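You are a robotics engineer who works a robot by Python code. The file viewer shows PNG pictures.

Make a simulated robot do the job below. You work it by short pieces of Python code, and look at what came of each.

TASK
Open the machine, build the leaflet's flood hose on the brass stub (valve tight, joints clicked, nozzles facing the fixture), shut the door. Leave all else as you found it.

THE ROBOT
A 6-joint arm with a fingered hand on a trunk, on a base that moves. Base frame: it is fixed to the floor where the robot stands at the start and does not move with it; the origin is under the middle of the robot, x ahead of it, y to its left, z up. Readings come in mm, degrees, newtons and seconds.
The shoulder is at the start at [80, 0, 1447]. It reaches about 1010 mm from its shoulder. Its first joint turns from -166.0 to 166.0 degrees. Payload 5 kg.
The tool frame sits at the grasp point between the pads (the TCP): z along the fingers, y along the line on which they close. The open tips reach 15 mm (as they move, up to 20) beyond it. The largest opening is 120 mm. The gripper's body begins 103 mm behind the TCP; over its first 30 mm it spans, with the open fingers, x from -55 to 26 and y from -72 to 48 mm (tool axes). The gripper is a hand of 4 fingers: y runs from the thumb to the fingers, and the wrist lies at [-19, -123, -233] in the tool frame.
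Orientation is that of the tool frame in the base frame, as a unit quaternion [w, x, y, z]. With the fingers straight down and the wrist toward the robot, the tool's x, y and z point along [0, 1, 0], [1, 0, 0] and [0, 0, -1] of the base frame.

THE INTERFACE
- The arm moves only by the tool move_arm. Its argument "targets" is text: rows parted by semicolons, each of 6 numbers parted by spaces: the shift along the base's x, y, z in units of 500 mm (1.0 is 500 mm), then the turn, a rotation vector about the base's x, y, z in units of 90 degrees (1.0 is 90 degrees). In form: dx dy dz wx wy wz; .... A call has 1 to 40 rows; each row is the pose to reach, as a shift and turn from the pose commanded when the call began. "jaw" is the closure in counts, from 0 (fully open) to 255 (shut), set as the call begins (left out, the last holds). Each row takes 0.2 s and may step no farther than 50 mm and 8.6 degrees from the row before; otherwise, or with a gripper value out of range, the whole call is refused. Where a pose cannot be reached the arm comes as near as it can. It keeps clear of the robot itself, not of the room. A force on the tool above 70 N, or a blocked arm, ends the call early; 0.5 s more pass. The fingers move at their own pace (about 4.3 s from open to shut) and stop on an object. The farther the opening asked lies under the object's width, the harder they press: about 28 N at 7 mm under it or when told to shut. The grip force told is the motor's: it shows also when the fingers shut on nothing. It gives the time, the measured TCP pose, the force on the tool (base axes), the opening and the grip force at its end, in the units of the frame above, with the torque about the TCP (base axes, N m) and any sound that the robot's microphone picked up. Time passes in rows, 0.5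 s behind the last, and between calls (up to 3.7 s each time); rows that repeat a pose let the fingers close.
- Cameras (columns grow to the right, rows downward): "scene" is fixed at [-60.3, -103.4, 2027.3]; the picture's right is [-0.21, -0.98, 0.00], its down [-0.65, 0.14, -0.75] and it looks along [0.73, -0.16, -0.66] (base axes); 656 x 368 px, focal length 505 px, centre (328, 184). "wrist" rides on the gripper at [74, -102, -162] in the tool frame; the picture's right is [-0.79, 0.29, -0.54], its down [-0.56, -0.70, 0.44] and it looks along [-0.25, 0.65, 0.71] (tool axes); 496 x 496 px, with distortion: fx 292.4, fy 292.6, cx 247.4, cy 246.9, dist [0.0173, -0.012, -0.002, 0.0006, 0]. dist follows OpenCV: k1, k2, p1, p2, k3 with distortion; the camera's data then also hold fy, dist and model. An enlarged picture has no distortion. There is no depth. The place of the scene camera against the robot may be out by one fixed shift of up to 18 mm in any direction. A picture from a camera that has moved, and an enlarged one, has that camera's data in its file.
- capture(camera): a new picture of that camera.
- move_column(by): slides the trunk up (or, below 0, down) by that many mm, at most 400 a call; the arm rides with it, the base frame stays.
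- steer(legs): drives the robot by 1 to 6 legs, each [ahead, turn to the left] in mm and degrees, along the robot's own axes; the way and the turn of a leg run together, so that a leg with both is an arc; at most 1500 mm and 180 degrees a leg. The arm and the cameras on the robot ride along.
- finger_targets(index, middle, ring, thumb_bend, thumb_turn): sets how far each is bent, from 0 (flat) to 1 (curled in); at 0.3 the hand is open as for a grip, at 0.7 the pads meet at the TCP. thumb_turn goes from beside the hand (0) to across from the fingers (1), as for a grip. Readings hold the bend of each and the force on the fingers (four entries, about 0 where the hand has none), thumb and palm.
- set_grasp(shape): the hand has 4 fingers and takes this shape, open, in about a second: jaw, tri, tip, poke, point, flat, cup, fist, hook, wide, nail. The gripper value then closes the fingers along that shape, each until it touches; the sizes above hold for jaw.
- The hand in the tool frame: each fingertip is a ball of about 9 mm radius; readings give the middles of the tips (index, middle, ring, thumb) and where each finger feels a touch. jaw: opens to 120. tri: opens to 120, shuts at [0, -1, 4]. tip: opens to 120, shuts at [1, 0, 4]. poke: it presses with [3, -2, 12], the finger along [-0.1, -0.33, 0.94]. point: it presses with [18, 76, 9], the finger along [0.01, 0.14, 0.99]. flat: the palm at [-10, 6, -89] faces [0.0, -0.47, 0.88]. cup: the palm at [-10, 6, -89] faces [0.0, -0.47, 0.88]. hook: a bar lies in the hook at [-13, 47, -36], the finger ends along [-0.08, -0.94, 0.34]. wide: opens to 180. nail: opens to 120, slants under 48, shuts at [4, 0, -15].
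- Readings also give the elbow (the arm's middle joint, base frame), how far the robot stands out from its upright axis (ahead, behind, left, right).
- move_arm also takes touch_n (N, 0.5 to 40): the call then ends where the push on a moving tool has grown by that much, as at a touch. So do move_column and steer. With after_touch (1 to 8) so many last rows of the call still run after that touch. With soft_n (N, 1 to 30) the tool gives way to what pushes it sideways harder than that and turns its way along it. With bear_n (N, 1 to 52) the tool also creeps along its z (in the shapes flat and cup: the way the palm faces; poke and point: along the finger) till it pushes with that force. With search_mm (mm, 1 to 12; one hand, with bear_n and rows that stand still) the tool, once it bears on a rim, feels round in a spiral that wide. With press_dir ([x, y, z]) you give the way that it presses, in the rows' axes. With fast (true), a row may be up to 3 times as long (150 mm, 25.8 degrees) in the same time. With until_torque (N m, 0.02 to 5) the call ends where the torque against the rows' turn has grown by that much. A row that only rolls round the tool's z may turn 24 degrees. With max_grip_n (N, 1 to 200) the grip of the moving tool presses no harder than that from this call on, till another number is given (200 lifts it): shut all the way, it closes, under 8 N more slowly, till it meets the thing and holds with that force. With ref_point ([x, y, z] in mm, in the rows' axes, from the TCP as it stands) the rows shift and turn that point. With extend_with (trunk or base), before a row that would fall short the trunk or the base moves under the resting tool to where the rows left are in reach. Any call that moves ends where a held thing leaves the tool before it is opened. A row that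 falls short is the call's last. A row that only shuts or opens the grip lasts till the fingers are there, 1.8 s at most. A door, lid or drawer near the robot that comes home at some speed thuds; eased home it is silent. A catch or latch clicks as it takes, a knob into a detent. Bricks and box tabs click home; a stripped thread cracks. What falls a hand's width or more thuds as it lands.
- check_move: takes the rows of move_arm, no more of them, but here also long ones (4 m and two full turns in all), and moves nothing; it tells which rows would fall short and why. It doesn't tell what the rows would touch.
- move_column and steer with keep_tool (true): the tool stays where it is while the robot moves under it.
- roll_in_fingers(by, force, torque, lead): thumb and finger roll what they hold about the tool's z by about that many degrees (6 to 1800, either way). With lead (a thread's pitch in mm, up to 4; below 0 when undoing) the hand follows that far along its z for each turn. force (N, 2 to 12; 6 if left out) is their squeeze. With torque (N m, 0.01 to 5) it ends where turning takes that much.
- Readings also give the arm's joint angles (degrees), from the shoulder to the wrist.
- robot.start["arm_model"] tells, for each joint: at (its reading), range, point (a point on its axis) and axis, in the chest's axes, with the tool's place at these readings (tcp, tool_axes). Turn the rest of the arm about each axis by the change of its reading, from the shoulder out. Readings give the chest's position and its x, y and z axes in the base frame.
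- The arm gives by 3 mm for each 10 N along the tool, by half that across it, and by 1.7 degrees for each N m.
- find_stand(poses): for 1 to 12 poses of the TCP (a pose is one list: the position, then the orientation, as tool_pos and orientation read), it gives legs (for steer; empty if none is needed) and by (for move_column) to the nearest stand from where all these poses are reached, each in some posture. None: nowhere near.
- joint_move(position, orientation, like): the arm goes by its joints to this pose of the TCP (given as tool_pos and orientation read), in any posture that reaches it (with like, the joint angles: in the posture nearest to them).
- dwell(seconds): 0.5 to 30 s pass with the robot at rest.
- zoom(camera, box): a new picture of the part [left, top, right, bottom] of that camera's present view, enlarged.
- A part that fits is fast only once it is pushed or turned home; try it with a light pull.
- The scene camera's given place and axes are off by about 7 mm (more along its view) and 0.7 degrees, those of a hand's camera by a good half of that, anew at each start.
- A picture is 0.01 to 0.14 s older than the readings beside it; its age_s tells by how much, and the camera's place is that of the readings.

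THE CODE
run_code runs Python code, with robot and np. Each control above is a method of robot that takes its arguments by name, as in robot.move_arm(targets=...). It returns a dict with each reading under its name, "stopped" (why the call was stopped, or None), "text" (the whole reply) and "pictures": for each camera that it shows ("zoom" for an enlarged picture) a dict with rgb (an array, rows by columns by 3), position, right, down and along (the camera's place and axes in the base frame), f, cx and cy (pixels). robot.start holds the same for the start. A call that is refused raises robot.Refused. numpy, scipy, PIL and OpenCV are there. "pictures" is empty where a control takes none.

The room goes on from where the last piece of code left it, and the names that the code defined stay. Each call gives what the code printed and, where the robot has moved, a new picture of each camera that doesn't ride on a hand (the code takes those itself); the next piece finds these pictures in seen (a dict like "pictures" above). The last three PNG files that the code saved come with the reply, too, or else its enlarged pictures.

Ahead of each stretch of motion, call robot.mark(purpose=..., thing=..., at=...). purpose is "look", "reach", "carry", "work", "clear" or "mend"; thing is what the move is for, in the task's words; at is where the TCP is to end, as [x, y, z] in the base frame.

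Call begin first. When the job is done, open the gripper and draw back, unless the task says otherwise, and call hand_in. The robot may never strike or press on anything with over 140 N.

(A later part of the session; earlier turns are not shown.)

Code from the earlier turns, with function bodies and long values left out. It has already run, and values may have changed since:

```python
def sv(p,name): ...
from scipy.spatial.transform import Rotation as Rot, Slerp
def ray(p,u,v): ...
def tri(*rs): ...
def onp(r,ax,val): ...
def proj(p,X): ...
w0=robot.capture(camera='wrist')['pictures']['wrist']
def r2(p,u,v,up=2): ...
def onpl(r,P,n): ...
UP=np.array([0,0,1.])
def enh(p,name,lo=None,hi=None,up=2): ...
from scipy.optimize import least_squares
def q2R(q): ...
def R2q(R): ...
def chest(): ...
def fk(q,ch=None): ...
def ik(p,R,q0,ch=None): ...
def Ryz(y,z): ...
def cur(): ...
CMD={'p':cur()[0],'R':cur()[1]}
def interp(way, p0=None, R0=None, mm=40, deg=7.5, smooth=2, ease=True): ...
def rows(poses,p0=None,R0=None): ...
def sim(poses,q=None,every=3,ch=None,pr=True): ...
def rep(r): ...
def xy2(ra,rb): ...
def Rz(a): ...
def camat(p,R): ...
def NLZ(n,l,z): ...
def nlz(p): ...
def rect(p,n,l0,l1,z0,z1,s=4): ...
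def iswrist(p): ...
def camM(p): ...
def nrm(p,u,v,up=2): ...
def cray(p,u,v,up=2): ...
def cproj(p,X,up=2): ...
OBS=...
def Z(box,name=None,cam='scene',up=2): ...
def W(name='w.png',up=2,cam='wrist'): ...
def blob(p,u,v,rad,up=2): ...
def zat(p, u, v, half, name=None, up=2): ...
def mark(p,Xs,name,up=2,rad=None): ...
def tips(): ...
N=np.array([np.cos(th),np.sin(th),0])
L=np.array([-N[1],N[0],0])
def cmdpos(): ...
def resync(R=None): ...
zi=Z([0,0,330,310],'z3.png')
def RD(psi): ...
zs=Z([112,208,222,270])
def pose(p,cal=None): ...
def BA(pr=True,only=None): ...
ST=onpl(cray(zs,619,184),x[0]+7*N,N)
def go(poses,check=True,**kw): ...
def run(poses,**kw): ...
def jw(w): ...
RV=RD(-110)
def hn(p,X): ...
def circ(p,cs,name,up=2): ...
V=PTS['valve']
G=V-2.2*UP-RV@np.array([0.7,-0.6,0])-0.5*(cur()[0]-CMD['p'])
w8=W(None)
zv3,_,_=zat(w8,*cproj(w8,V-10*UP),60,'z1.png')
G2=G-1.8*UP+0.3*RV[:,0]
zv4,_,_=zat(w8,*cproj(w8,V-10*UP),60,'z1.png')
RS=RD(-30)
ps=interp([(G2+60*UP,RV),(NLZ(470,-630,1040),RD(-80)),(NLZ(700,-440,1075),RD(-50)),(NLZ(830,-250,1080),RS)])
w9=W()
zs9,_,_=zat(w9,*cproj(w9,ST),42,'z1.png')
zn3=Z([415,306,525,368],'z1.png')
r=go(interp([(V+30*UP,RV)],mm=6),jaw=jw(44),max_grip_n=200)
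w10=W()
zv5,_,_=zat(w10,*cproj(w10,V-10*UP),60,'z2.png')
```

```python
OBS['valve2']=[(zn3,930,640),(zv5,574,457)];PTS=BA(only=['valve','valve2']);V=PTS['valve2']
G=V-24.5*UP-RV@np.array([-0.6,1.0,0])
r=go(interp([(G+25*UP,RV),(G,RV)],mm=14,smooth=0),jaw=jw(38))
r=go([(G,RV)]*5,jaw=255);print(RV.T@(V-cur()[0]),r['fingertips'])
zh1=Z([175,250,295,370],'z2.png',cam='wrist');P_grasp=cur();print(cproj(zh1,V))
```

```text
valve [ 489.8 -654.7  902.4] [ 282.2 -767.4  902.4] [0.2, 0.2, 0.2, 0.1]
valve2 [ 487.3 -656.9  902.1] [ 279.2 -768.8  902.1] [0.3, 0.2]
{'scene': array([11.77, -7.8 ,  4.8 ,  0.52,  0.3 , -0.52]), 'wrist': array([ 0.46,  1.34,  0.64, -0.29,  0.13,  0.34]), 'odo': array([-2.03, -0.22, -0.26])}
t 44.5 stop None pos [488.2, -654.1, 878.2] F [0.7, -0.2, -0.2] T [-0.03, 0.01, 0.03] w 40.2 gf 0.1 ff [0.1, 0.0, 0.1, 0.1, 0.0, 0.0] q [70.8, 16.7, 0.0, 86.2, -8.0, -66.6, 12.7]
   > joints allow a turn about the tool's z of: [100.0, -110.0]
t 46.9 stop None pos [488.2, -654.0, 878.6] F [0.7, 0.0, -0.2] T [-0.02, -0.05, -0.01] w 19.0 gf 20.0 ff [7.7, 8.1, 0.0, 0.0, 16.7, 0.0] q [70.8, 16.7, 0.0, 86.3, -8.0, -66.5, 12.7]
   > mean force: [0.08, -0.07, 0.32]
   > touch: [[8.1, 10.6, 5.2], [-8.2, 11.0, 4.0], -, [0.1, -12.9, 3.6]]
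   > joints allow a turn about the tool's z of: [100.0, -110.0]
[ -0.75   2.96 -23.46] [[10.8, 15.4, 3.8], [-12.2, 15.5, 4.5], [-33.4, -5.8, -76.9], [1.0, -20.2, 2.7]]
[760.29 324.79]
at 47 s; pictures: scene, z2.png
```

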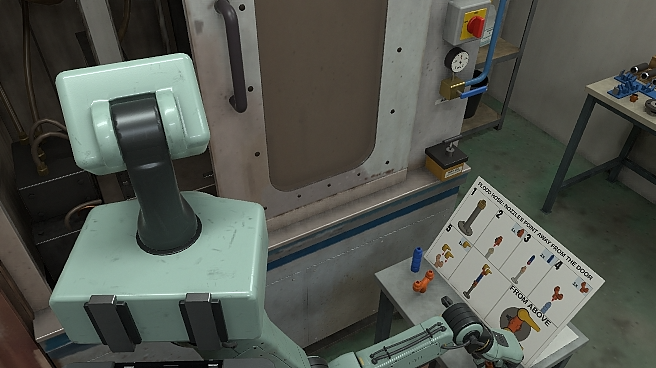

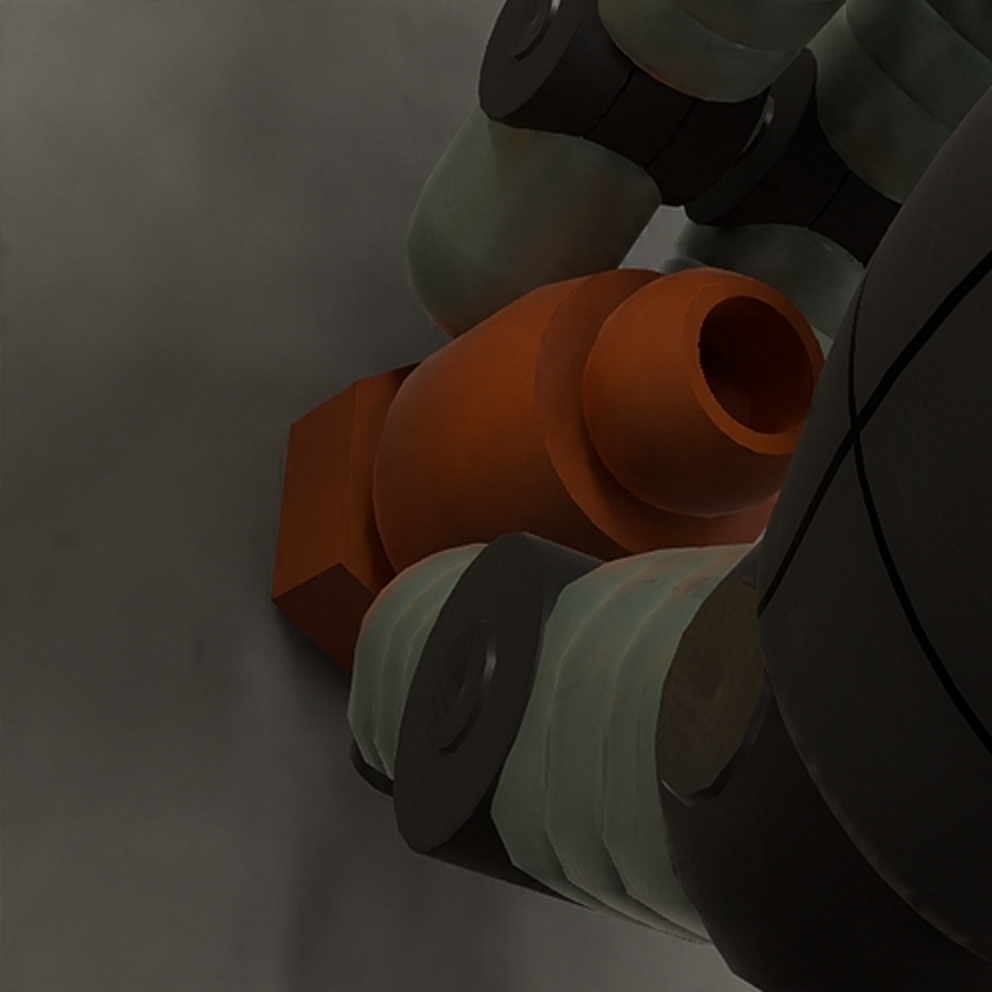

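```python
robot.mark(purpose='carry',thing='valve',at=(ST+25*UP).tolist())
ps=[(G+4*UP,RV),(G+14*UP,RV)]+interp([(G+70*UP,RV),(NLZ(470,-630,1030),RD(-80)),(NLZ(700,-440,1065),RD(-50)),(NLZ(830,-250,1070),RS)],p0=G+14*UP,R0=RV)
r=go(ps);print(r['fingertips'])
w9=W();zs9,_,_=zat(w9,*cproj(w9,ST),42,'z1.png');print(cproj(zs9,ST))
zh=Z([175,250,295,370],'z2.png',cam='wrist')
```

```text
t 52.3 stop None pos [868.6, -3.7, 1070.4] F [0.3, -0.2, 0.3] T [0.03, 0.0, 0.0] w 17.1 gf 19.6 ff [10.6, 14.7, 0.1, 0.0, 18.0, 0.1] q [-18.6, 10.1, 0.0, 132.6, -13.7, -107.3, 13.7]
   > touch: [[7.6, 9.6, 5.3], [-6.7, 10.6, 4.2], -, [-0.4, -13.7, 3.7]]
   > joints allow a turn about the tool's z of: [30.0, -60.0]
[[11.1, 14.7, 3.6], [-11.0, 15.9, 3.9], [-33.2, -5.9, -78.5], [-0.8, -21.6, 3.6]]
[495.04 495.33]
at 52 s; pictures: scene, w.png, z1.png, z2.png
```

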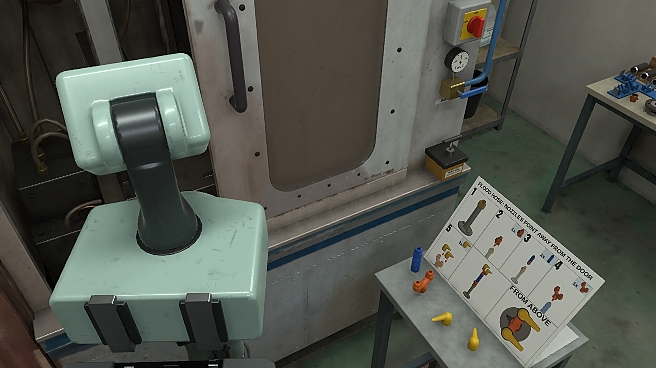

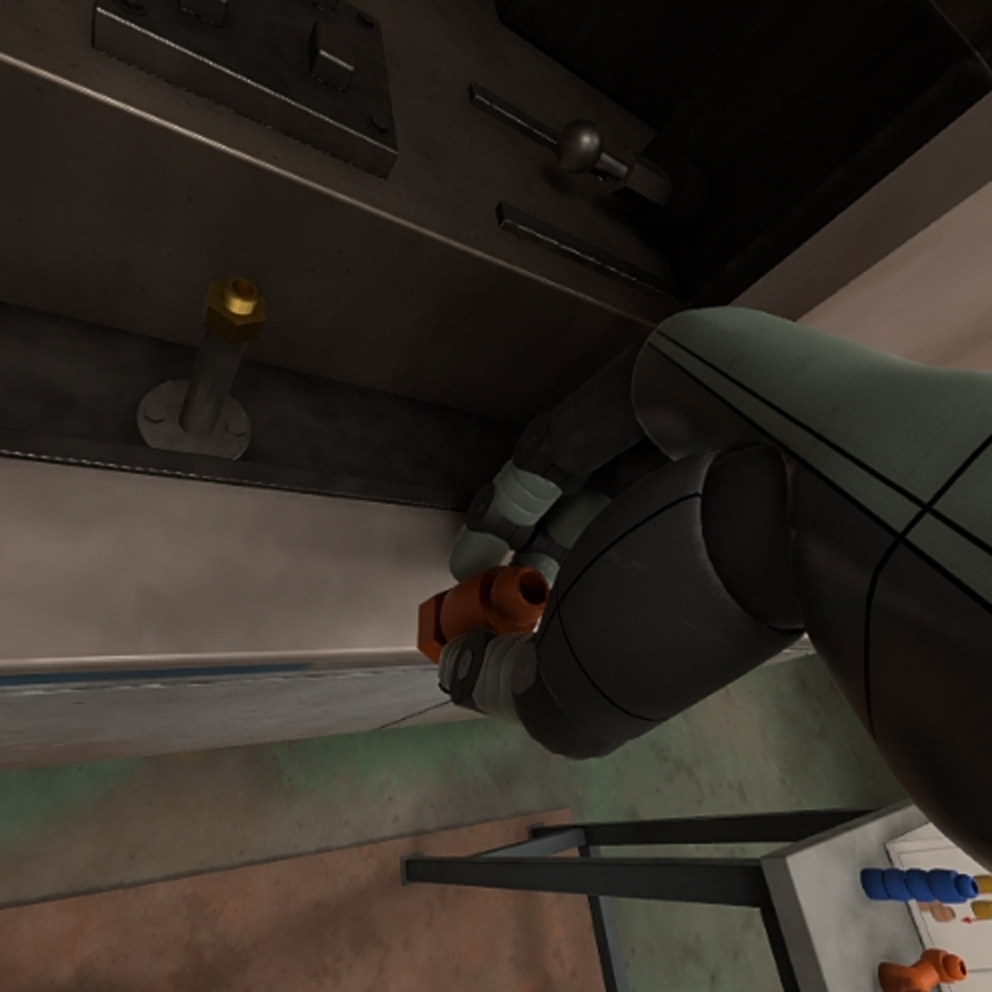

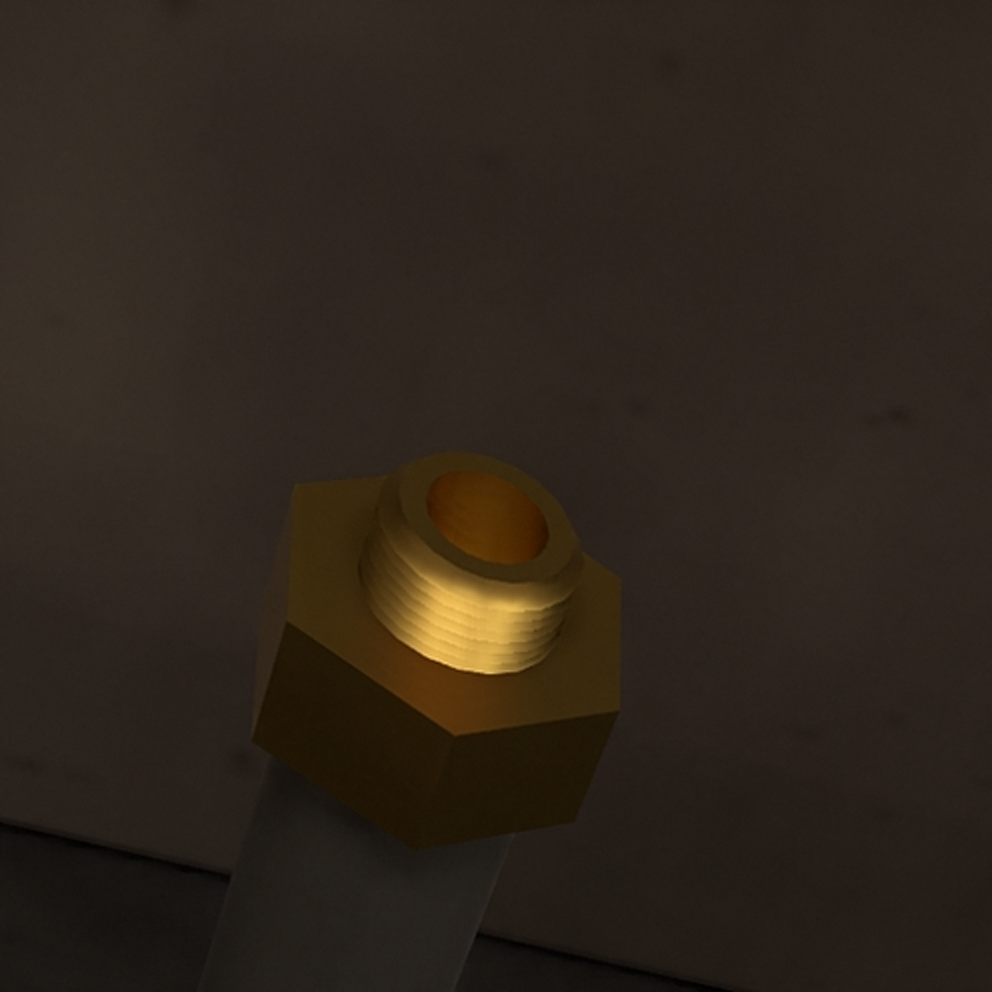

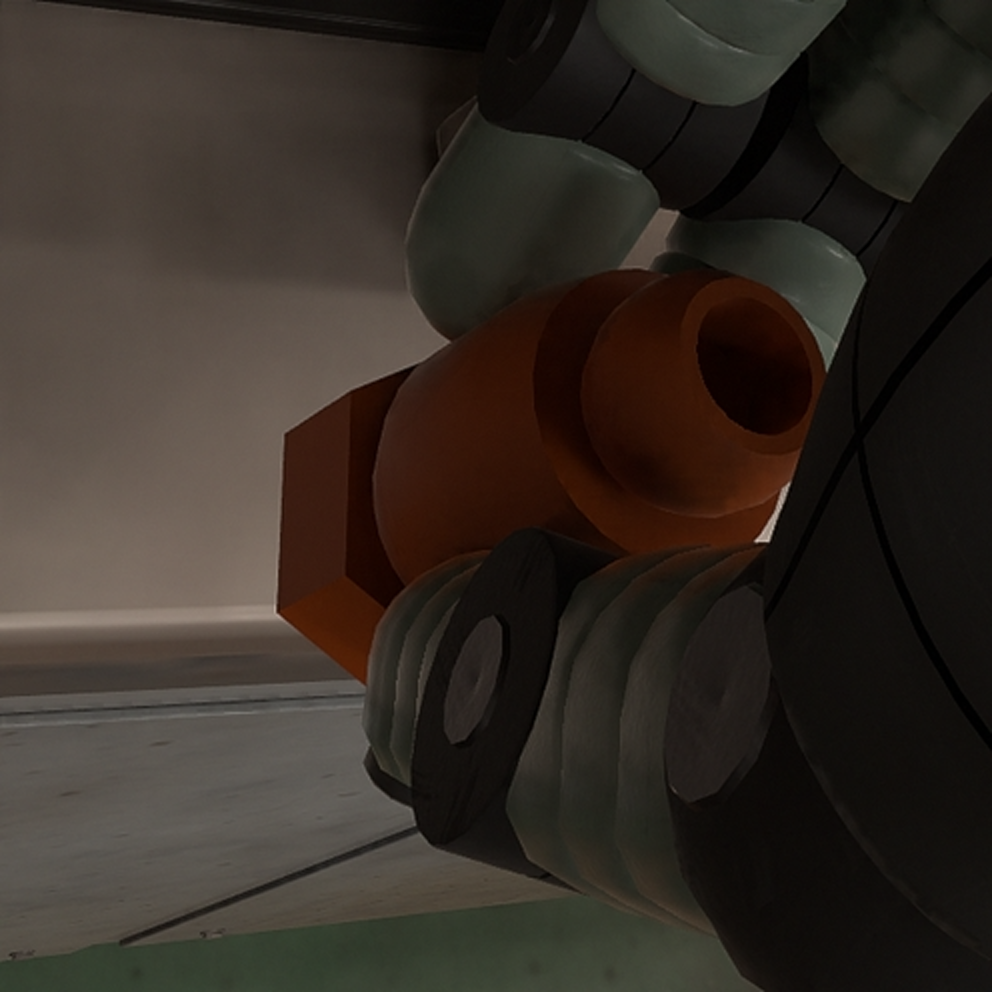

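```python
def tray(p,u,v,tp=None):
    P,R=tp or cur();o,d=cray(p,u,v);return R.T@(o-P),R.T@d
top=onp(tray(zh,754,366),2,-23.5);c1=onp(tray(zh,285,434),2,26.7);c2=onp(tray(zh,277,612),2,26.7)
m=(c1+c2)/2;e=c2-c1;n=np.array([-e[1],e[0],0]);n*=np.sign(-n@m);print(top,m+n*0.866,np.linalg.norm(e))
ST=onp(cray(zs9,488,517),2,999);print(ST,nlz(ST))
ps=interp([(NLZ(930,-200,1070),RS),(ST+68*UP,RS)]);sim(ps)
r=go(ps)
w11=W();zs11,_,_=zat(w11,*cproj(w11,ST+8*UP),50,'z1.png');print(cproj(zs11,ST),cur()[0]-CMD['p'])
```

```text
[  0.04  -4.23 -23.5 ] [ 0.83 -4.46 26.7 ] 15.974201445518746
[1023.32  116.4   999.  ] [1013.89 -180.99  999.  ]
0 [ 887.   16. 1070.] q [ -21.   13.  129.  -15. -107.   15.] dq3 el [ 527.  -17. 1058.] wr [ 763.   26. 1303.] 
3 [ 971.   85. 1069.] q [ -27.   24.  111.  -18. -101.   21.] dq7 el [ 591.   17. 1089.] wr [ 847.   95. 1302.] 
5 [1023.  116. 1067.] q [-29.  30.  99. -19. -96.  24.] dq6 el [ 627.   35. 1114.] wr [ 899.  126. 1300.] 
t 54.2 stop None pos [1022.7, 118.8, 1067.0] F [0.3, -0.1, -0.7] T [0.02, 0.0, -0.01] w 16.9 gf 19.9 ff [11.9, 13.0, 0.1, 0.1, 21.6, 0.0] q [-29.3, 30.2, 0.0, 98.6, -18.8, -96.0, 24.5]
   > touch: [[8.6, 10.1, 3.5], [-8.6, 11.6, 4.5], -, [-0.8, -13.0, 3.3]]
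   > joints allow a turn about the tool's z of: [50.0, -130.0]
[454.71 521.85] [-0.62  2.4   0.  ]
at 54 s; pictures: scene, w.png, z1.png
```

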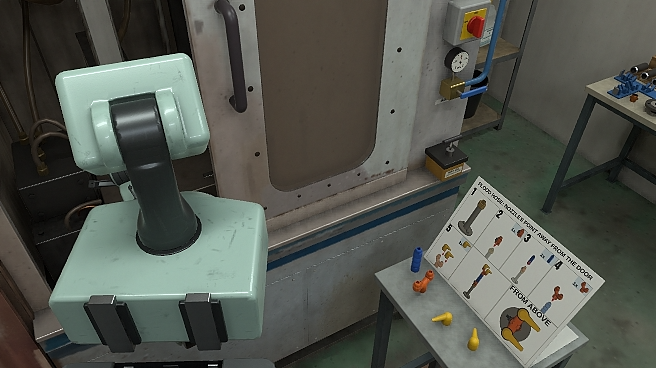

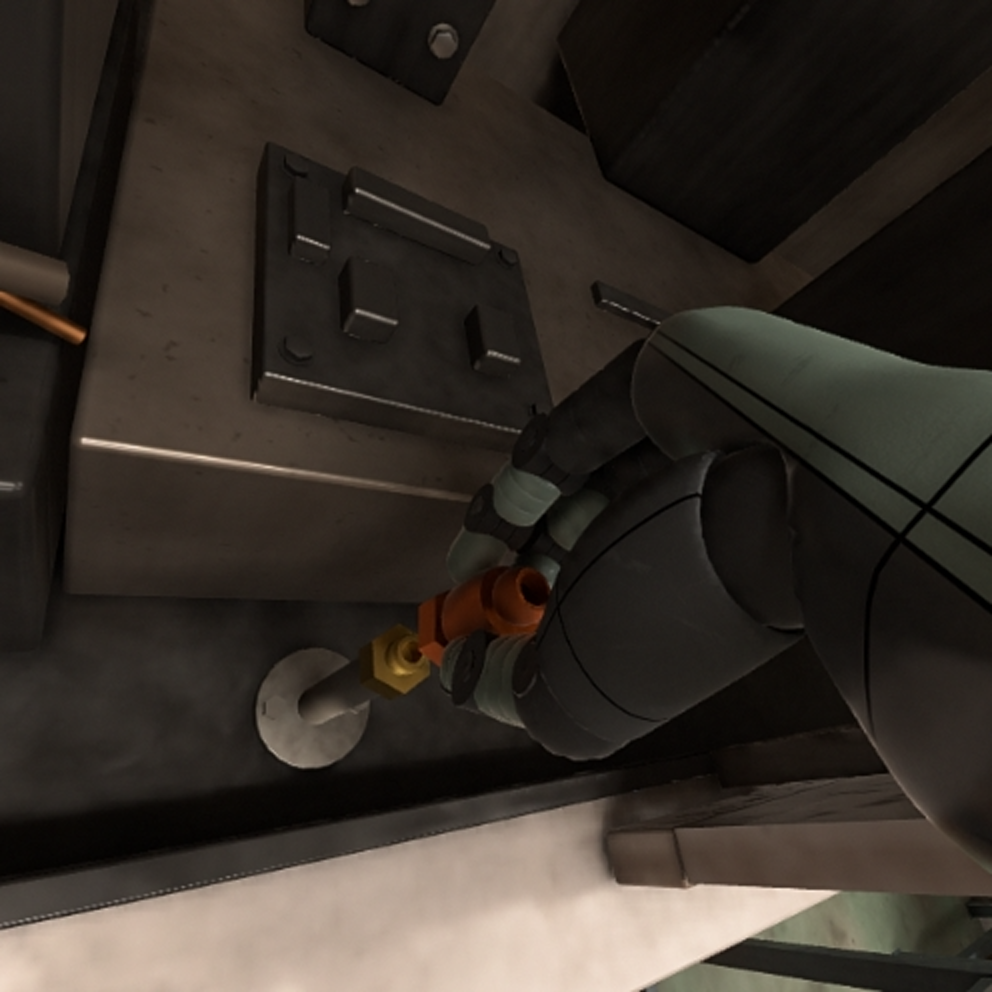

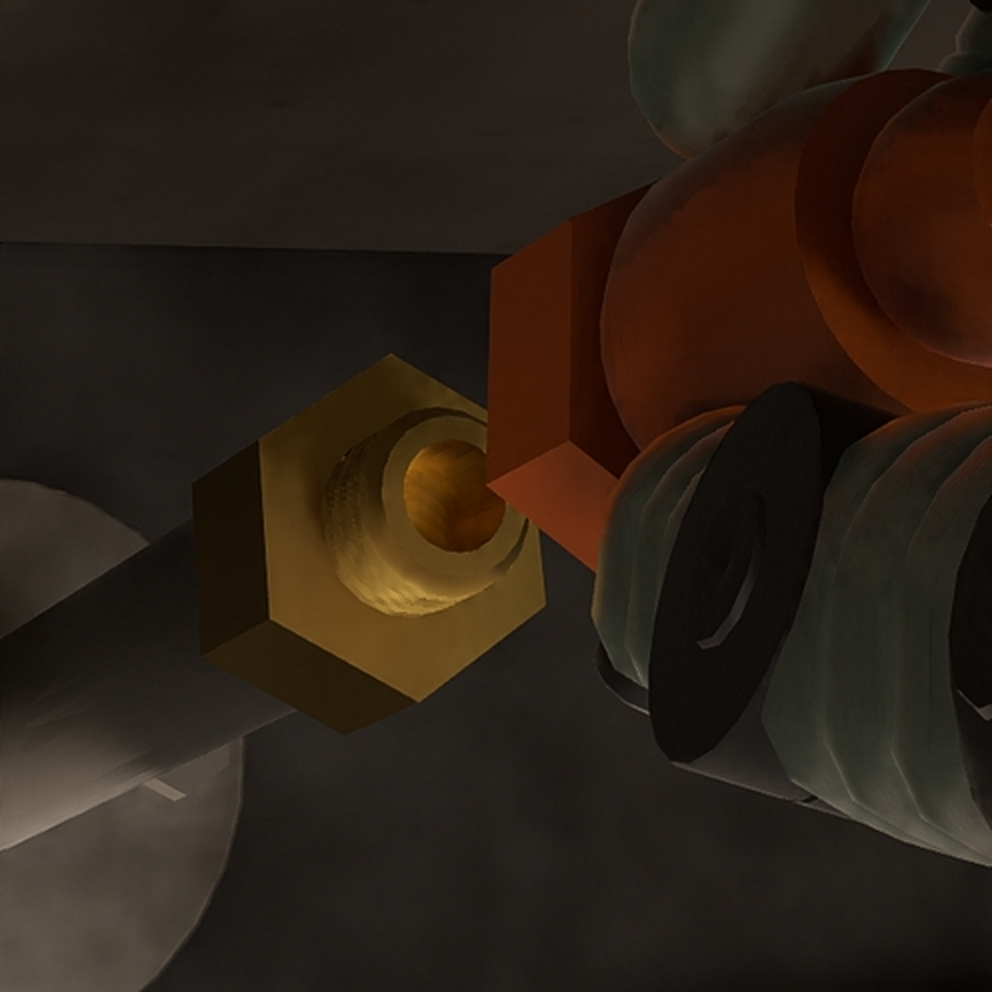

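```python
Rs0=q2R(robot.start['orientation']);CPx=Rs0.T@(w0['position']-np.array(robot.start['tool_pos']));CRx=Rs0.T@camM(w0);print(CPx)
def tpose(p):
    R=camM(p)@CRx.T;return p['position']-R@CPx,R
def tray(p,u,v):
    P,R=tpose(p);o,d=cray(p,u,v);return R.T@(o-P),R.T@d
print(tpose(zs11)[0],cur()[0],CMD['p'],np.degrees(Rot.from_matrix(tpose(zs11)[1]@RS.T).as_rotvec()),tpose(zh1)[0],P_grasp[0])
def hexc(p,a,b,z):
    c1=onp(tray(p,*a),2,z);c2=onp(tray(p,*b),2,z);m=(c1+c2)/2;e=c2-c1;n=np.array([-e[1],e[0],0]);n*=np.sign(-n@m);return m+n*0.866,np.linalg.norm(e)
print(onp(tray(zh,754,366),2,-23.5),hexc(zh,(285,434),(277,612),26.7),hexc(zs11,(491,268),(486,485),26.7))
OBS['st']=[(zs,618.5,184),(zs9,488,517),(zs11,455,496)]
OBS['h1']=[(zs,562,218),(zs9,294,484),(zs11,259,440)]
OBS['h2']=[(zs,580,256),(zs9,287,622),(zs11,269,620)]
OBS['h3']=[(zs,645,255),(zs9,454,735),(zs11,418,702)]
OBS['h4']=[(zs,692,216),(zs9,619,711),(zs11,546,605)]
PTS=BA(only=['st','h1','h2','h3','h4','valve2']);ST=PTS['st'];print((PTS['h1']+PTS['h4'])/2,np.linalg.norm(PTS['h1']-PTS['h4']))
print(hexc(zs11,(491,268),(486,485),26.7))
```

```text
[  75.03 -102.27 -163.14]
[1023.5   118.06 1066.5 ] [1022.7  118.8 1067. ] [1023.32  116.4  1067.  ] [-0.12 -0.09  0.19] [ 485.85 -655.53  877.3 ] [ 488.2 -654.   878.6]
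[  0.27  -1.1  -23.5 ] (array([ 1.24, -1.71, 26.7 ]), np.float64(16.068093712724828)) (array([ 0.87, -1.69, 26.7 ]), np.float64(16.244329917543443))
valve2 [ 487.3 -657.3  901.7] [ 279.1 -769.2  901.7] [0.4, 0.2]
st [1026.6  116.1  996.6] [1016.9 -182.2  996.6] [0.3, 0.4, 0.2]
h1 [1030.   131.2  985.9] [1024.6 -168.7  985.9] [0.7, 0.3, 0.5]
h2 [1015.2  126.7  986. ] [1009.1 -168.8  986. ] [0.2, 0.3, 0.3]
h3 [1011.8  111.6  986.2] [1001.5 -182.3  986.2] [0.3, 0.5, 0.2]
h4 [1023.1  100.9  986. ] [1009.3 -195.8  986. ] [0.2, 0.5, 0.3]
{'scene': array([12.56, -7.72,  5.33,  0.51,  0.31, -0.47]), 'wrist': array([-0.08,  1.37,  1.36, -0.27,  0.24,  0.4 ]), 'odo': array([-1.07, -0.14, -0.3 ])}
[1026.59  116.07  985.98] 31.124756838712806
(array([ 1.08, -1.54, 26.7 ]), np.float64(16.197058784259198))
at 54 s; pictures: none, as the robot has not moved
```

```python
CPx=np.array([74,-102,-162.]);Bv=np.array([0.2,-1.4,27.0])
def now():
    ps=[tpose(W(None)) for _ in range(1)];return ps[0]
P,R=now();err=P-CMD['p'];print(err)
T=ST+3*UP-RS@Bv
r=go(interp([(T-0.5*err,RS)],mm=12))
P,R=now();print('off',nlz(P+R@Bv-ST),nlz(cur()[0]+cur()[1]@Bv-ST),np.degrees(Rot.from_matrix(R@RS.T).as_rotvec()))
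zh2=Z([175,250,295,370],cam='wrist');circ(zh2,[(ST,8.2),(ST-10.5*UP,15.56),(P+R@Bv,16.05)],'z1.png')
```

```text
[0.15 2.72 0.64]
t 55.5 stop None pos [1027.6, 116.8, 1026.8] F [-0.6, -0.6, -0.3] T [0.0, 0.03, 0.01] w 17.3 gf 19.6 ff [11.7, 13.3, 0.1, 0.0, 17.5, 0.0] q [-28.8, 27.6, 0.0, 95.2, -18.4, -90.3, 26.1]
   > touch: [[6.8, 10.3, 5.1], [-8.5, 10.6, 5.1], -, [-1.1, -13.9, 3.8]]
   > joints allow a turn about the tool's z of: [70.0, -140.0]
off [1.21 0.68 2.11] [0.05 1.27 3.2 ] [-0.12 -0.08  0.22]
at 56 s; pictures: scene, z1.png
```

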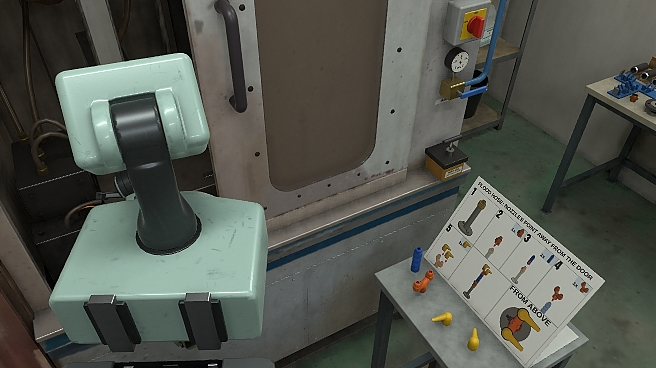

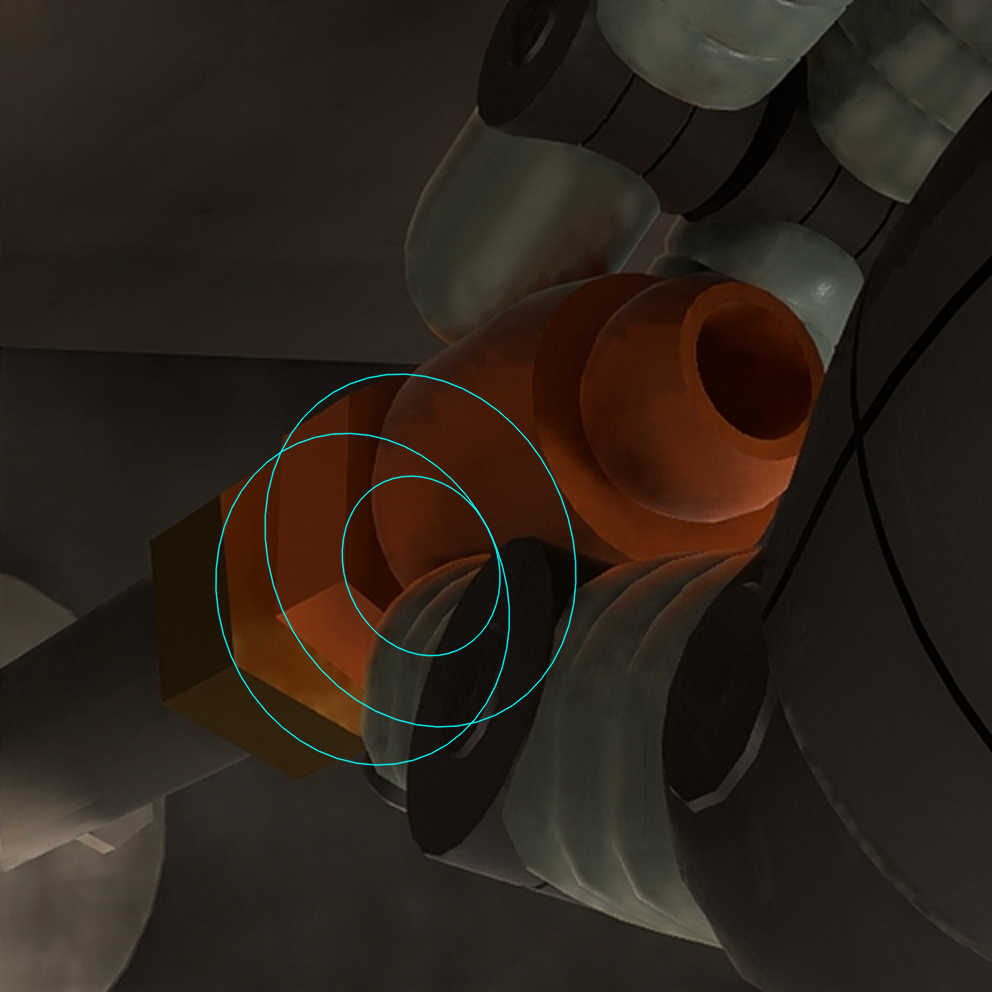

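```python
def st(B=None,ref=None):
    P,R=now();B=Bv if B is None else B;ref=ST if ref is None else ref
    print('off',nlz(P+R@B-ref),nlz(cur()[0]+cur()[1]@B-ref),'cmd',nlz(CMD['p']+CMD['R']@B-ref),'psi',round(float(np.degrees(np.arctan2(R[:,1]@L,R[:,1]@N))),1),'z',nlz(R[:,2]).round(3))
robot.mark(purpose='work',thing='valve on the brass stub',at=(ST+17*UP).tolist())
T=CMD['p']-0.7*N-0.9*L
r=go([(T,RS)]*8,bear_n=5);st()
zh2=Z([175,250,295,370],'z1.png',cam='wrist')
```

```text
t 57.5 stop None pos [1028.1, 115.2, 1014.7] F [1.8, 0.4, 4.6] T [-0.03, -0.03, 0.03] w 17.1 gf 28.1 ff [15.7, 15.3, 0.0, 0.0, 25.1, 0.0] q [-28.7, 26.9, 0.0, 94.5, -18.4, -88.6, 26.5]
   > mean force: [1.46, -0.22, 1.56]
   > touch: [[8.1, 10.7, 5.5], [-8.4, 10.8, 4.0], -, [0.2, -13.0, 3.0]]
   > joints allow a turn about the tool's z of: [70.0, -140.0]
off [ 1.33 -0.9  -6.93] [ 0.16 -0.49 -8.9 ] cmd [ -1.31  -0.96 -10.72] psi -29.8 z [ 0.01 -0.   -1.  ]
at 58 s; pictures: scene, z1.png
```

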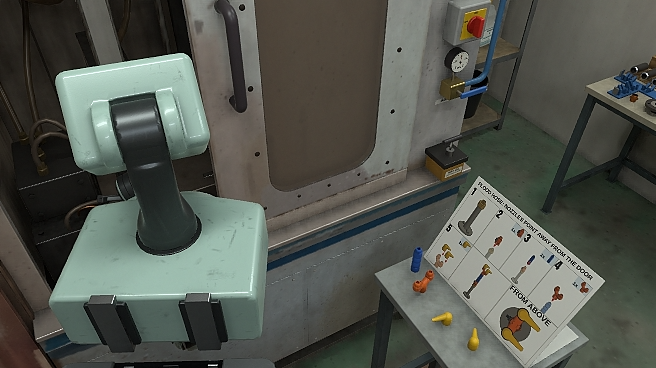

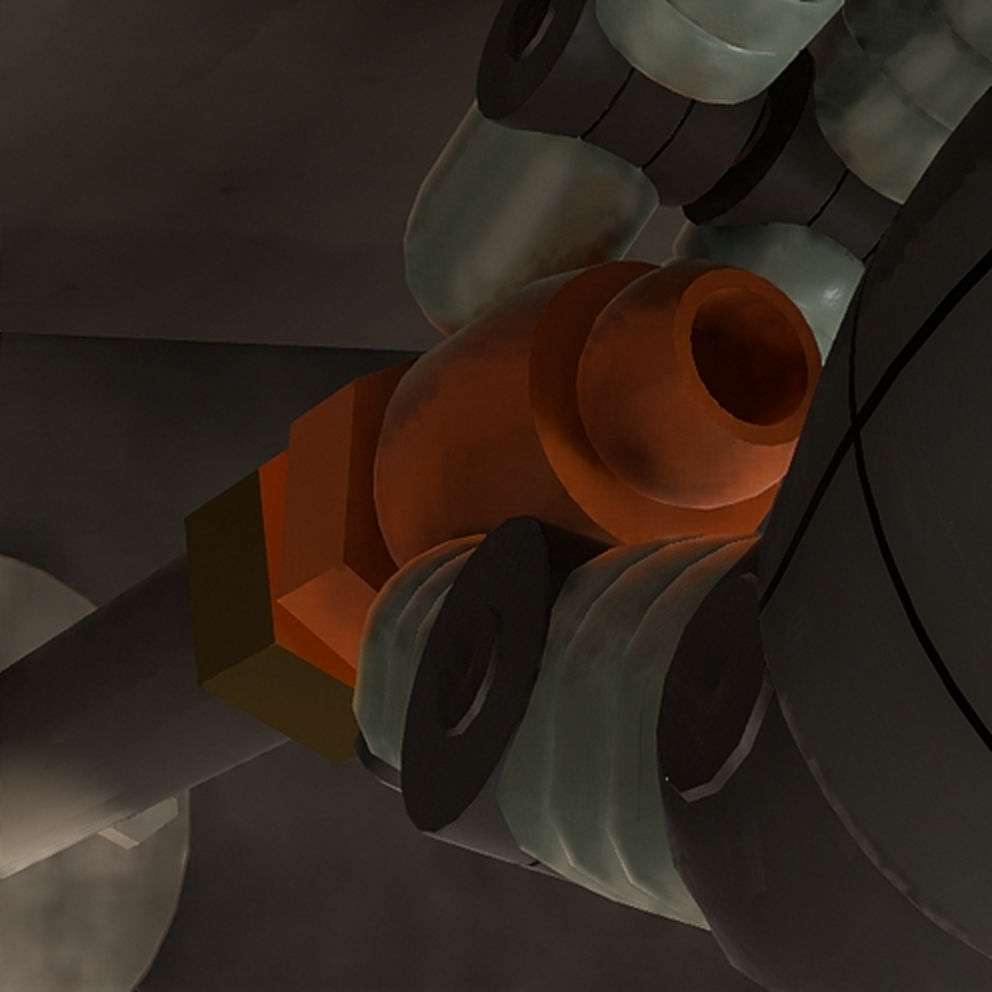

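```python
def oncyl(r,C,rad):
    o,d=r;a=d[:2]@d[:2];b=2*(o-C)[:2]@d[:2];c=(o-C)[:2]@(o-C)[:2]-rad**2;t=(-b-np.sqrt(b*b-4*a*c))/2/a;X=o+t*d;v=nlz(X-C);return np.array([v[2],np.degrees(np.arctan2(v[1],v[0]))])
print('valve',[oncyl(cray(zh2,*uv),ST,16.05) for uv in [(291,425),(278,602)]],'stub',[oncyl(cray(zh2,*uv),ST,15.56) for uv in [(258,470),(275,643)]])
for nm,a,b in [('pipe',(240,478),(66,282)),('cu',(248,490),(82,338)),('fixFL',(297,474),(263,374)),('bolt',(324,316),(443,40))]:
    x=tri(cray(zi,*a),cray(w11,*b));print(nm,nlz(x[0]),x[1])
for n in (1120,1180): print(n,[nlz(onpl(cray(zi,*uv),n*N,N)).round(0) for uv in [(230,365),(100,285),(228,198),(322,177),(302,280)]])
def turn(p1,p0=None,B=None,step=7.5):
    B=Bv if B is None else B
    R0=CMD['R'];a0=np.degrees(np.arctan2(R0[:,1]@L,R0[:,1]@N));C=CMD['p']+R0@B if p0 is None else p0
    n=int(np.ceil(abs(p1-a0)/step));return [(C-RD(a)@B,RD(a)) for a in np.linspace(a0,p1,n+1)[1:]]
C=CMD['p']+RS@Bv;C[:2]=ST[:2]
r=go(turn(-80,C),bear_n=4,until_torque=0.3);st()
zh2=Z([175,250,295,370],'z1.png',cam='wrist');w12=W()
```

```text
code45:2: RuntimeWarning: invalid value encountered in sqrt
  o,d=r;a=d[:2]@d[:2];b=2*(o-C)[:2]@d[:2];c=(o-C)[:2]@(o-C)[:2]-rad**2;t=(-b-np.sqrt(b*b-4*a*c))/2/a;X=o+t*d;v=nlz(X-C);return np.array([v[2],np.degrees(np.arctan2(v[1],v[0]))])
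valve [array([nan, nan]), array([ -4.95, 105.07])] stub [array([-12.88,  50.91]), array([ -8.94, 115.42])]
pipe [1103.71  -47.39 1071.48] [0.4, 0.4]
cu [1099.22  -51.54 1054.4 ] [1.0, 1.0]
fixFL [1106.44 -106.35 1048.9 ] [0.6, 0.6]
bolt [1395.34 -208.7  1064.99] [0.1, 0.1]
1120 [array([1120.,  -79., 1215.]), array([1120.,    9., 1348.]), array([1120., -131., 1409.]), array([1120., -224., 1408.]), array([1120., -176., 1296.])]
1180 [array([1180.,  -78., 1174.]), array([1180.,   14., 1314.]), array([1180., -133., 1378.]), array([1180., -231., 1378.]), array([1180., -180., 1259.])]
t 59.4 stop None pos [1028.2, 115.1, 1014.6] F [3.7, 1.2, 2.8] T [-0.04, 0.0, -0.03] w 16.5 gf 27.8 ff [15.0, 13.7, 0.0, 0.1, 25.0, 0.0] q [-35.5, 38.2, 0.0, 74.4, -39.3, -106.8, 74.7]
   > touch: [[8.1, 9.7, 5.3], [-7.4, 10.7, 4.9], -, [-0.1, -12.6, 2.6]]
   > joints allow a turn about the tool's z of: [20.0, -190.0]
off [-0.57 -1.84 -6.45] [ 1.25 -0.08 -9.  ] cmd [-0.16  0.24 -9.72] psi -79.9 z [ 0.   -0.01 -1.  ]
at 59 s; pictures: scene, z1.png, w.png
```

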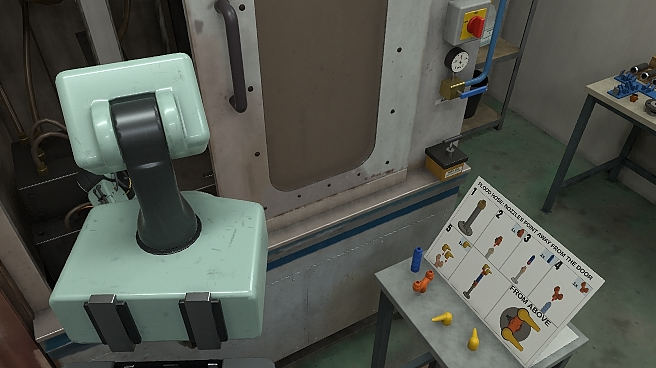

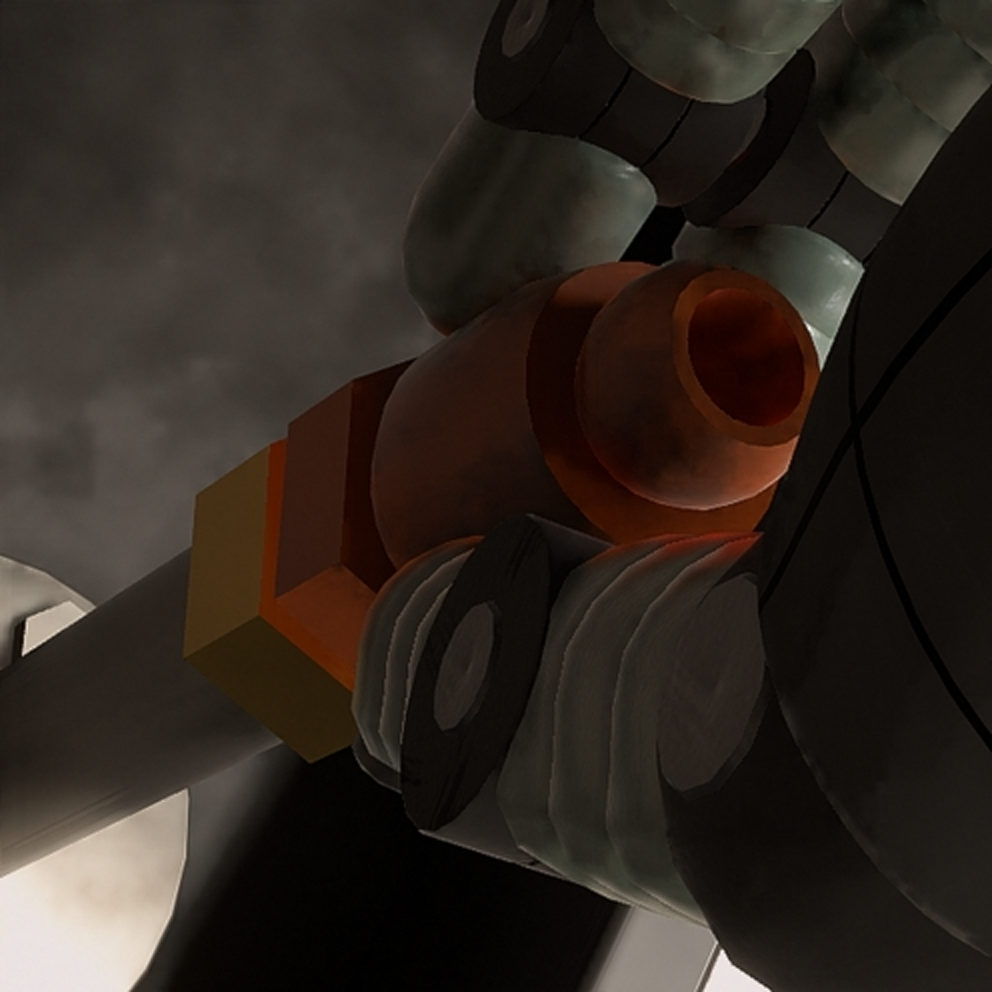

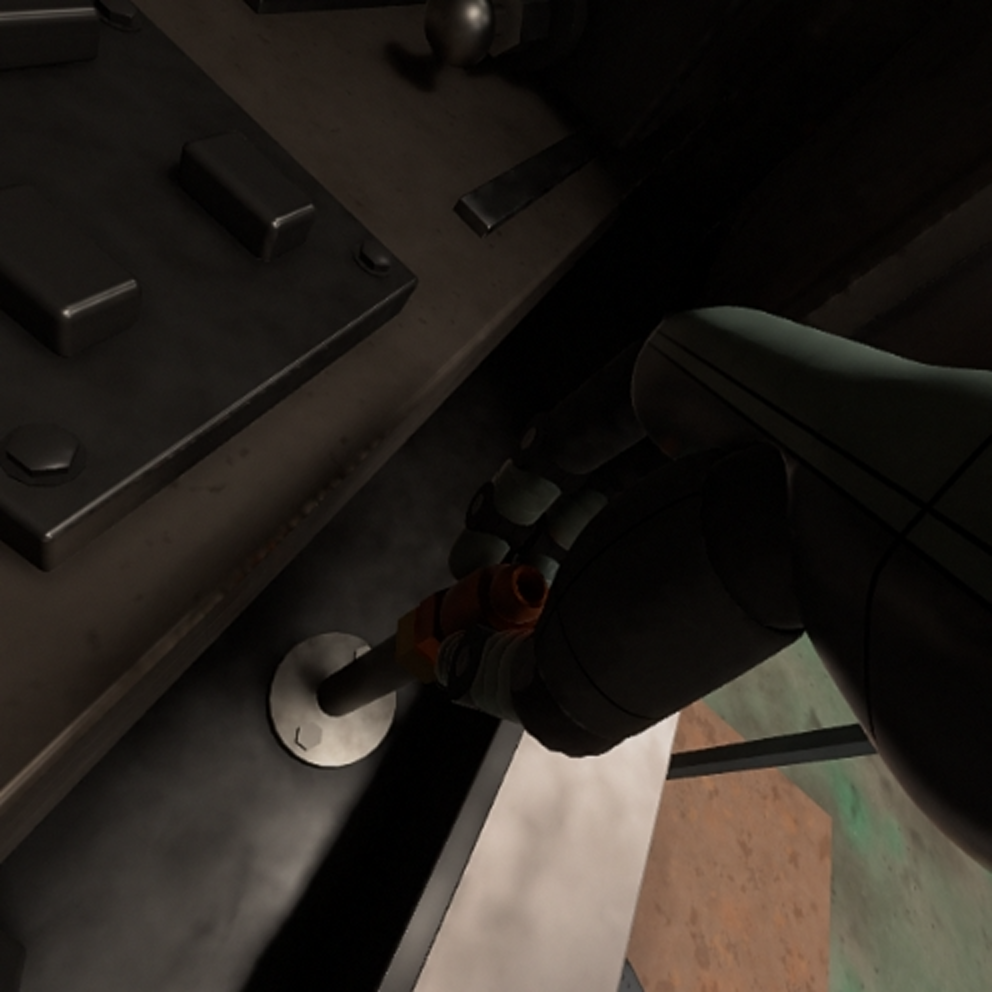

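```python
HEX0=np.degrees(np.arctan2(*nlz(PTS['h1']-PTS['h4'])[[1,0]]));ZH=986.0-ST[2];print(HEX0)
def hp(rad,a,z): a=np.radians(a);return ST+NLZ(rad*np.cos(a),rad*np.sin(a),z)
def gap(p,stub,valve,top=None):
    # stub: top corners px, valve: bottom corners px
    def near(uv,rad,z,angs): return min(angs,key=lambda a:np.linalg.norm(cproj(p,hp(rad,a,z))-uv))
    sa=[near(uv,15.56,ZH,HEX0+60*np.arange(6)) for uv in stub];a0=near(valve[0],16.05,ZH+2,np.arange(0,360,3))
    def f(x):
        d=NLZ(x[0],x[1],0);e=[cproj(p,hp(15.56,a,ZH)+d)-uv for a,uv in zip(sa,stub)]
        e+=[cproj(p,hp(16.05,x[3]+60*i,ZH+x[2])+d)-uv for i,uv in enumerate(valve)]
        return np.concatenate(e)
    s=least_squares(f,[0,0,2,a0]);print('shift',s.x[:2],'gap %.2f angle %.1f'%(s.x[2],s.x[3]%60),'res',np.abs(s.fun).max().round(1))
    if top is not None: print('top',nlz(onpl(cray(p,*top),ST+NLZ(*s.x[:2],0),hn(p,ST))-ST-NLZ(*s.x[:2],0))-[0,0,ZH])
gap(zh2,[(269,447),(259,615)],[(288,425),(276,598)],(746,357))
Cv=ST.copy();Cv[2]=986+4+50.2
p0=CMD['p']+0.8*UP;R0=CMD['R'];RT=RD(-25)
ps=[(p0,R0)]*4+interp([(p0+28*UP,R0),(Cv+26*UP,RD(-62))],p0=p0,R0=R0,mm=16)
r=go(ps,jaw=jw(46))
r=robot.set_grasp(shape='tip');rep(r)
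w13=W();zh3=Z([175,250,295,370],'z1.png',cam='wrist')
```

```text
60.537204964803806
shift [ 0.09 -1.76] gap 4.35 angle 59.0 res 2.0
top [-0.18  0.09 54.11]
t 63.7 stop None pos [1027.9, 116.5, 1067.5] F [-0.2, 0.4, 0.3] T [0.0, 0.05, 0.02] w 47.4 gf 0.0 ff [0.0, 0.0, 0.0, 0.0, 0.1, 0.0] q [-34.4, 36.0, 0.0, 87.6, -36.2, -105.3, 53.8]
   > joints allow a turn about the tool's z of: [20.0, -180.0]
t 64.6 stop None pos [1027.9, 116.8, 1067.2] F [0.6, -1.1, 0.4] T [0.0, 0.0, -0.03] w 113.7 gf 0.0 ff [0.1, 0.0, 0.0, 0.0, 0.0, 0.0] q [-34.4, 36.0, 0.0, 87.5, -36.2, -105.3, 53.9]
at 65 s; pictures: scene, w.png, z1.png
```

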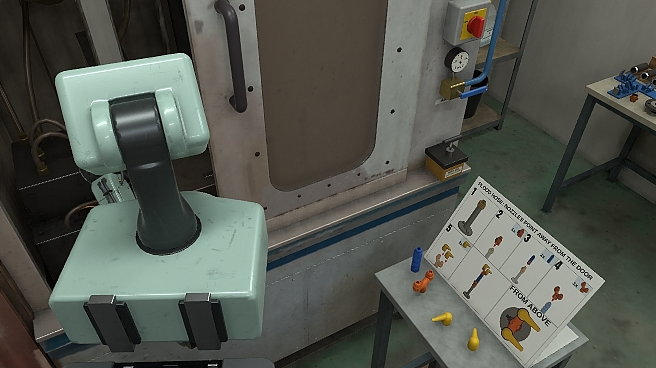

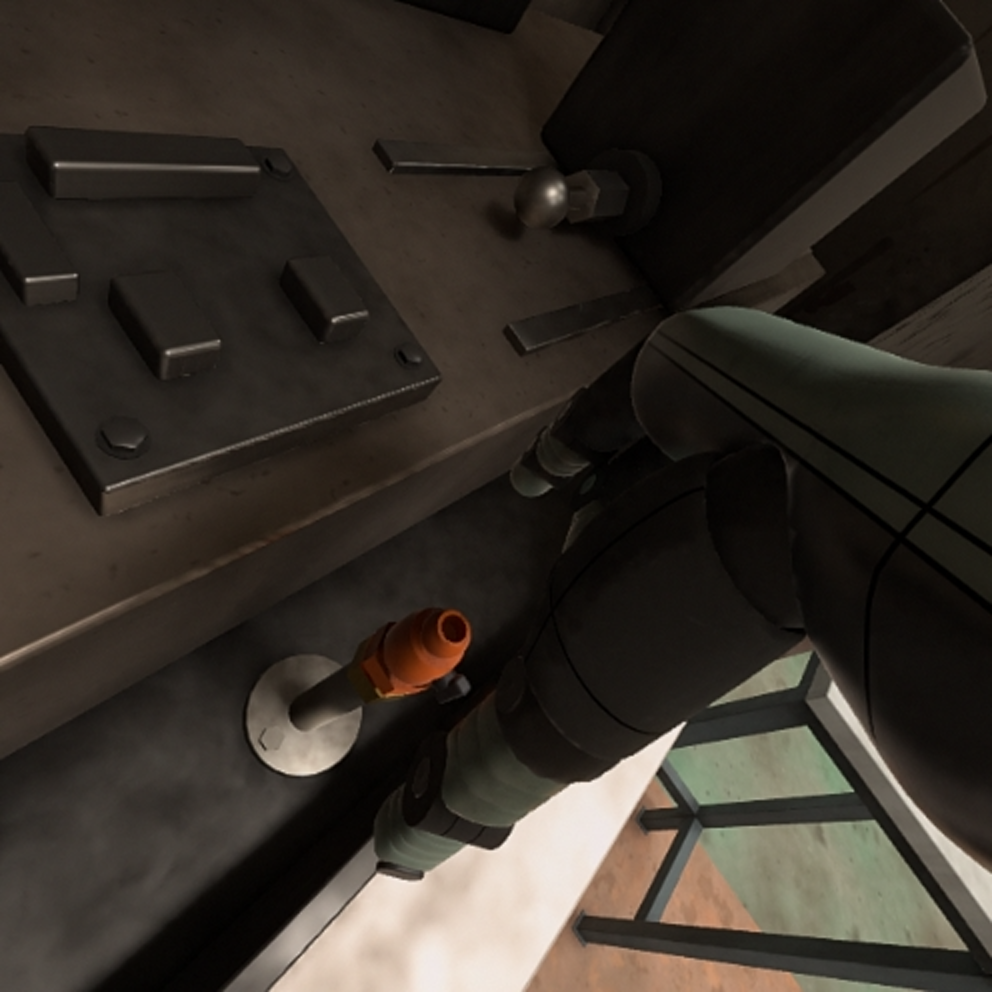

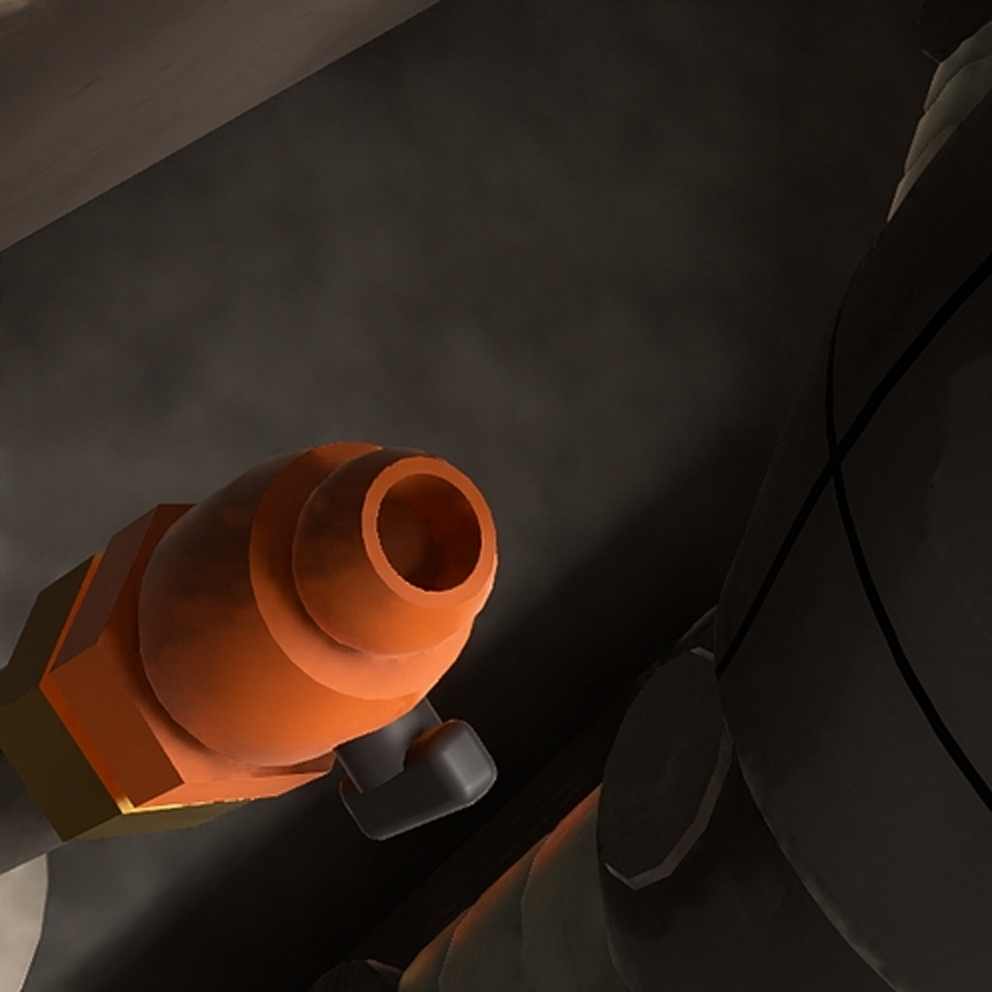

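```python
gap(zh3,[(95,555),(40,685),(123,813)],[(107,543),(50,673),(135,806)],(429,532))
print('lever',nlz(onpl(cray(zh3,465,755),ST,L)-Cv),nlz(onpl(cray(zh3,429,532),ST,L)-Cv))
Bt=np.array([0.9,0,0]);G=Cv-1.8*UP-RT@Bt
ps=interp([(Cv+18*UP,RD(-35)),(G,RT)],mm=4,deg=3.2);print(len(ps))
r=go(ps,jaw=jw(27));st(Bt,Cv);print(r['fingertips'])
zh3=Z([160,250,280,370],'z1.png',cam='wrist')
```

```text
shift [1.48 0.43] gap 3.67 angle 59.6 res 4.9
top [-0.13  0.02 53.95]
lever [-18.74  -0.   -16.84] [ 1.29  0.   -0.91]
15
t 70.5 stop None pos [1026.3, 115.5, 1038.5] F [0.2, -0.2, -0.5] T [-0.01, 0.01, 0.01] w 27.7 gf 0.0 ff [0.0, 0.0, 0.1, 0.0, 0.0, 0.0] q [-27.8, 28.0, 0.0, 97.1, -15.6, -91.0, 20.9]
   > joints allow a turn about the tool's z of: [70.0, -140.0]
off [ 0.34  0.48 -0.65] [-0.02  0.36 -1.7 ] cmd [ 0.   0.  -1.8] psi -25.3 z [ 0.   -0.01 -1.  ]
[[1.0, 21.9, 4.9], [-10.8, -4.1, -55.7], [-32.8, -7.9, -66.4], [0.0, -24.2, 3.2]]
at 71 s; pictures: scene, z1.png
```

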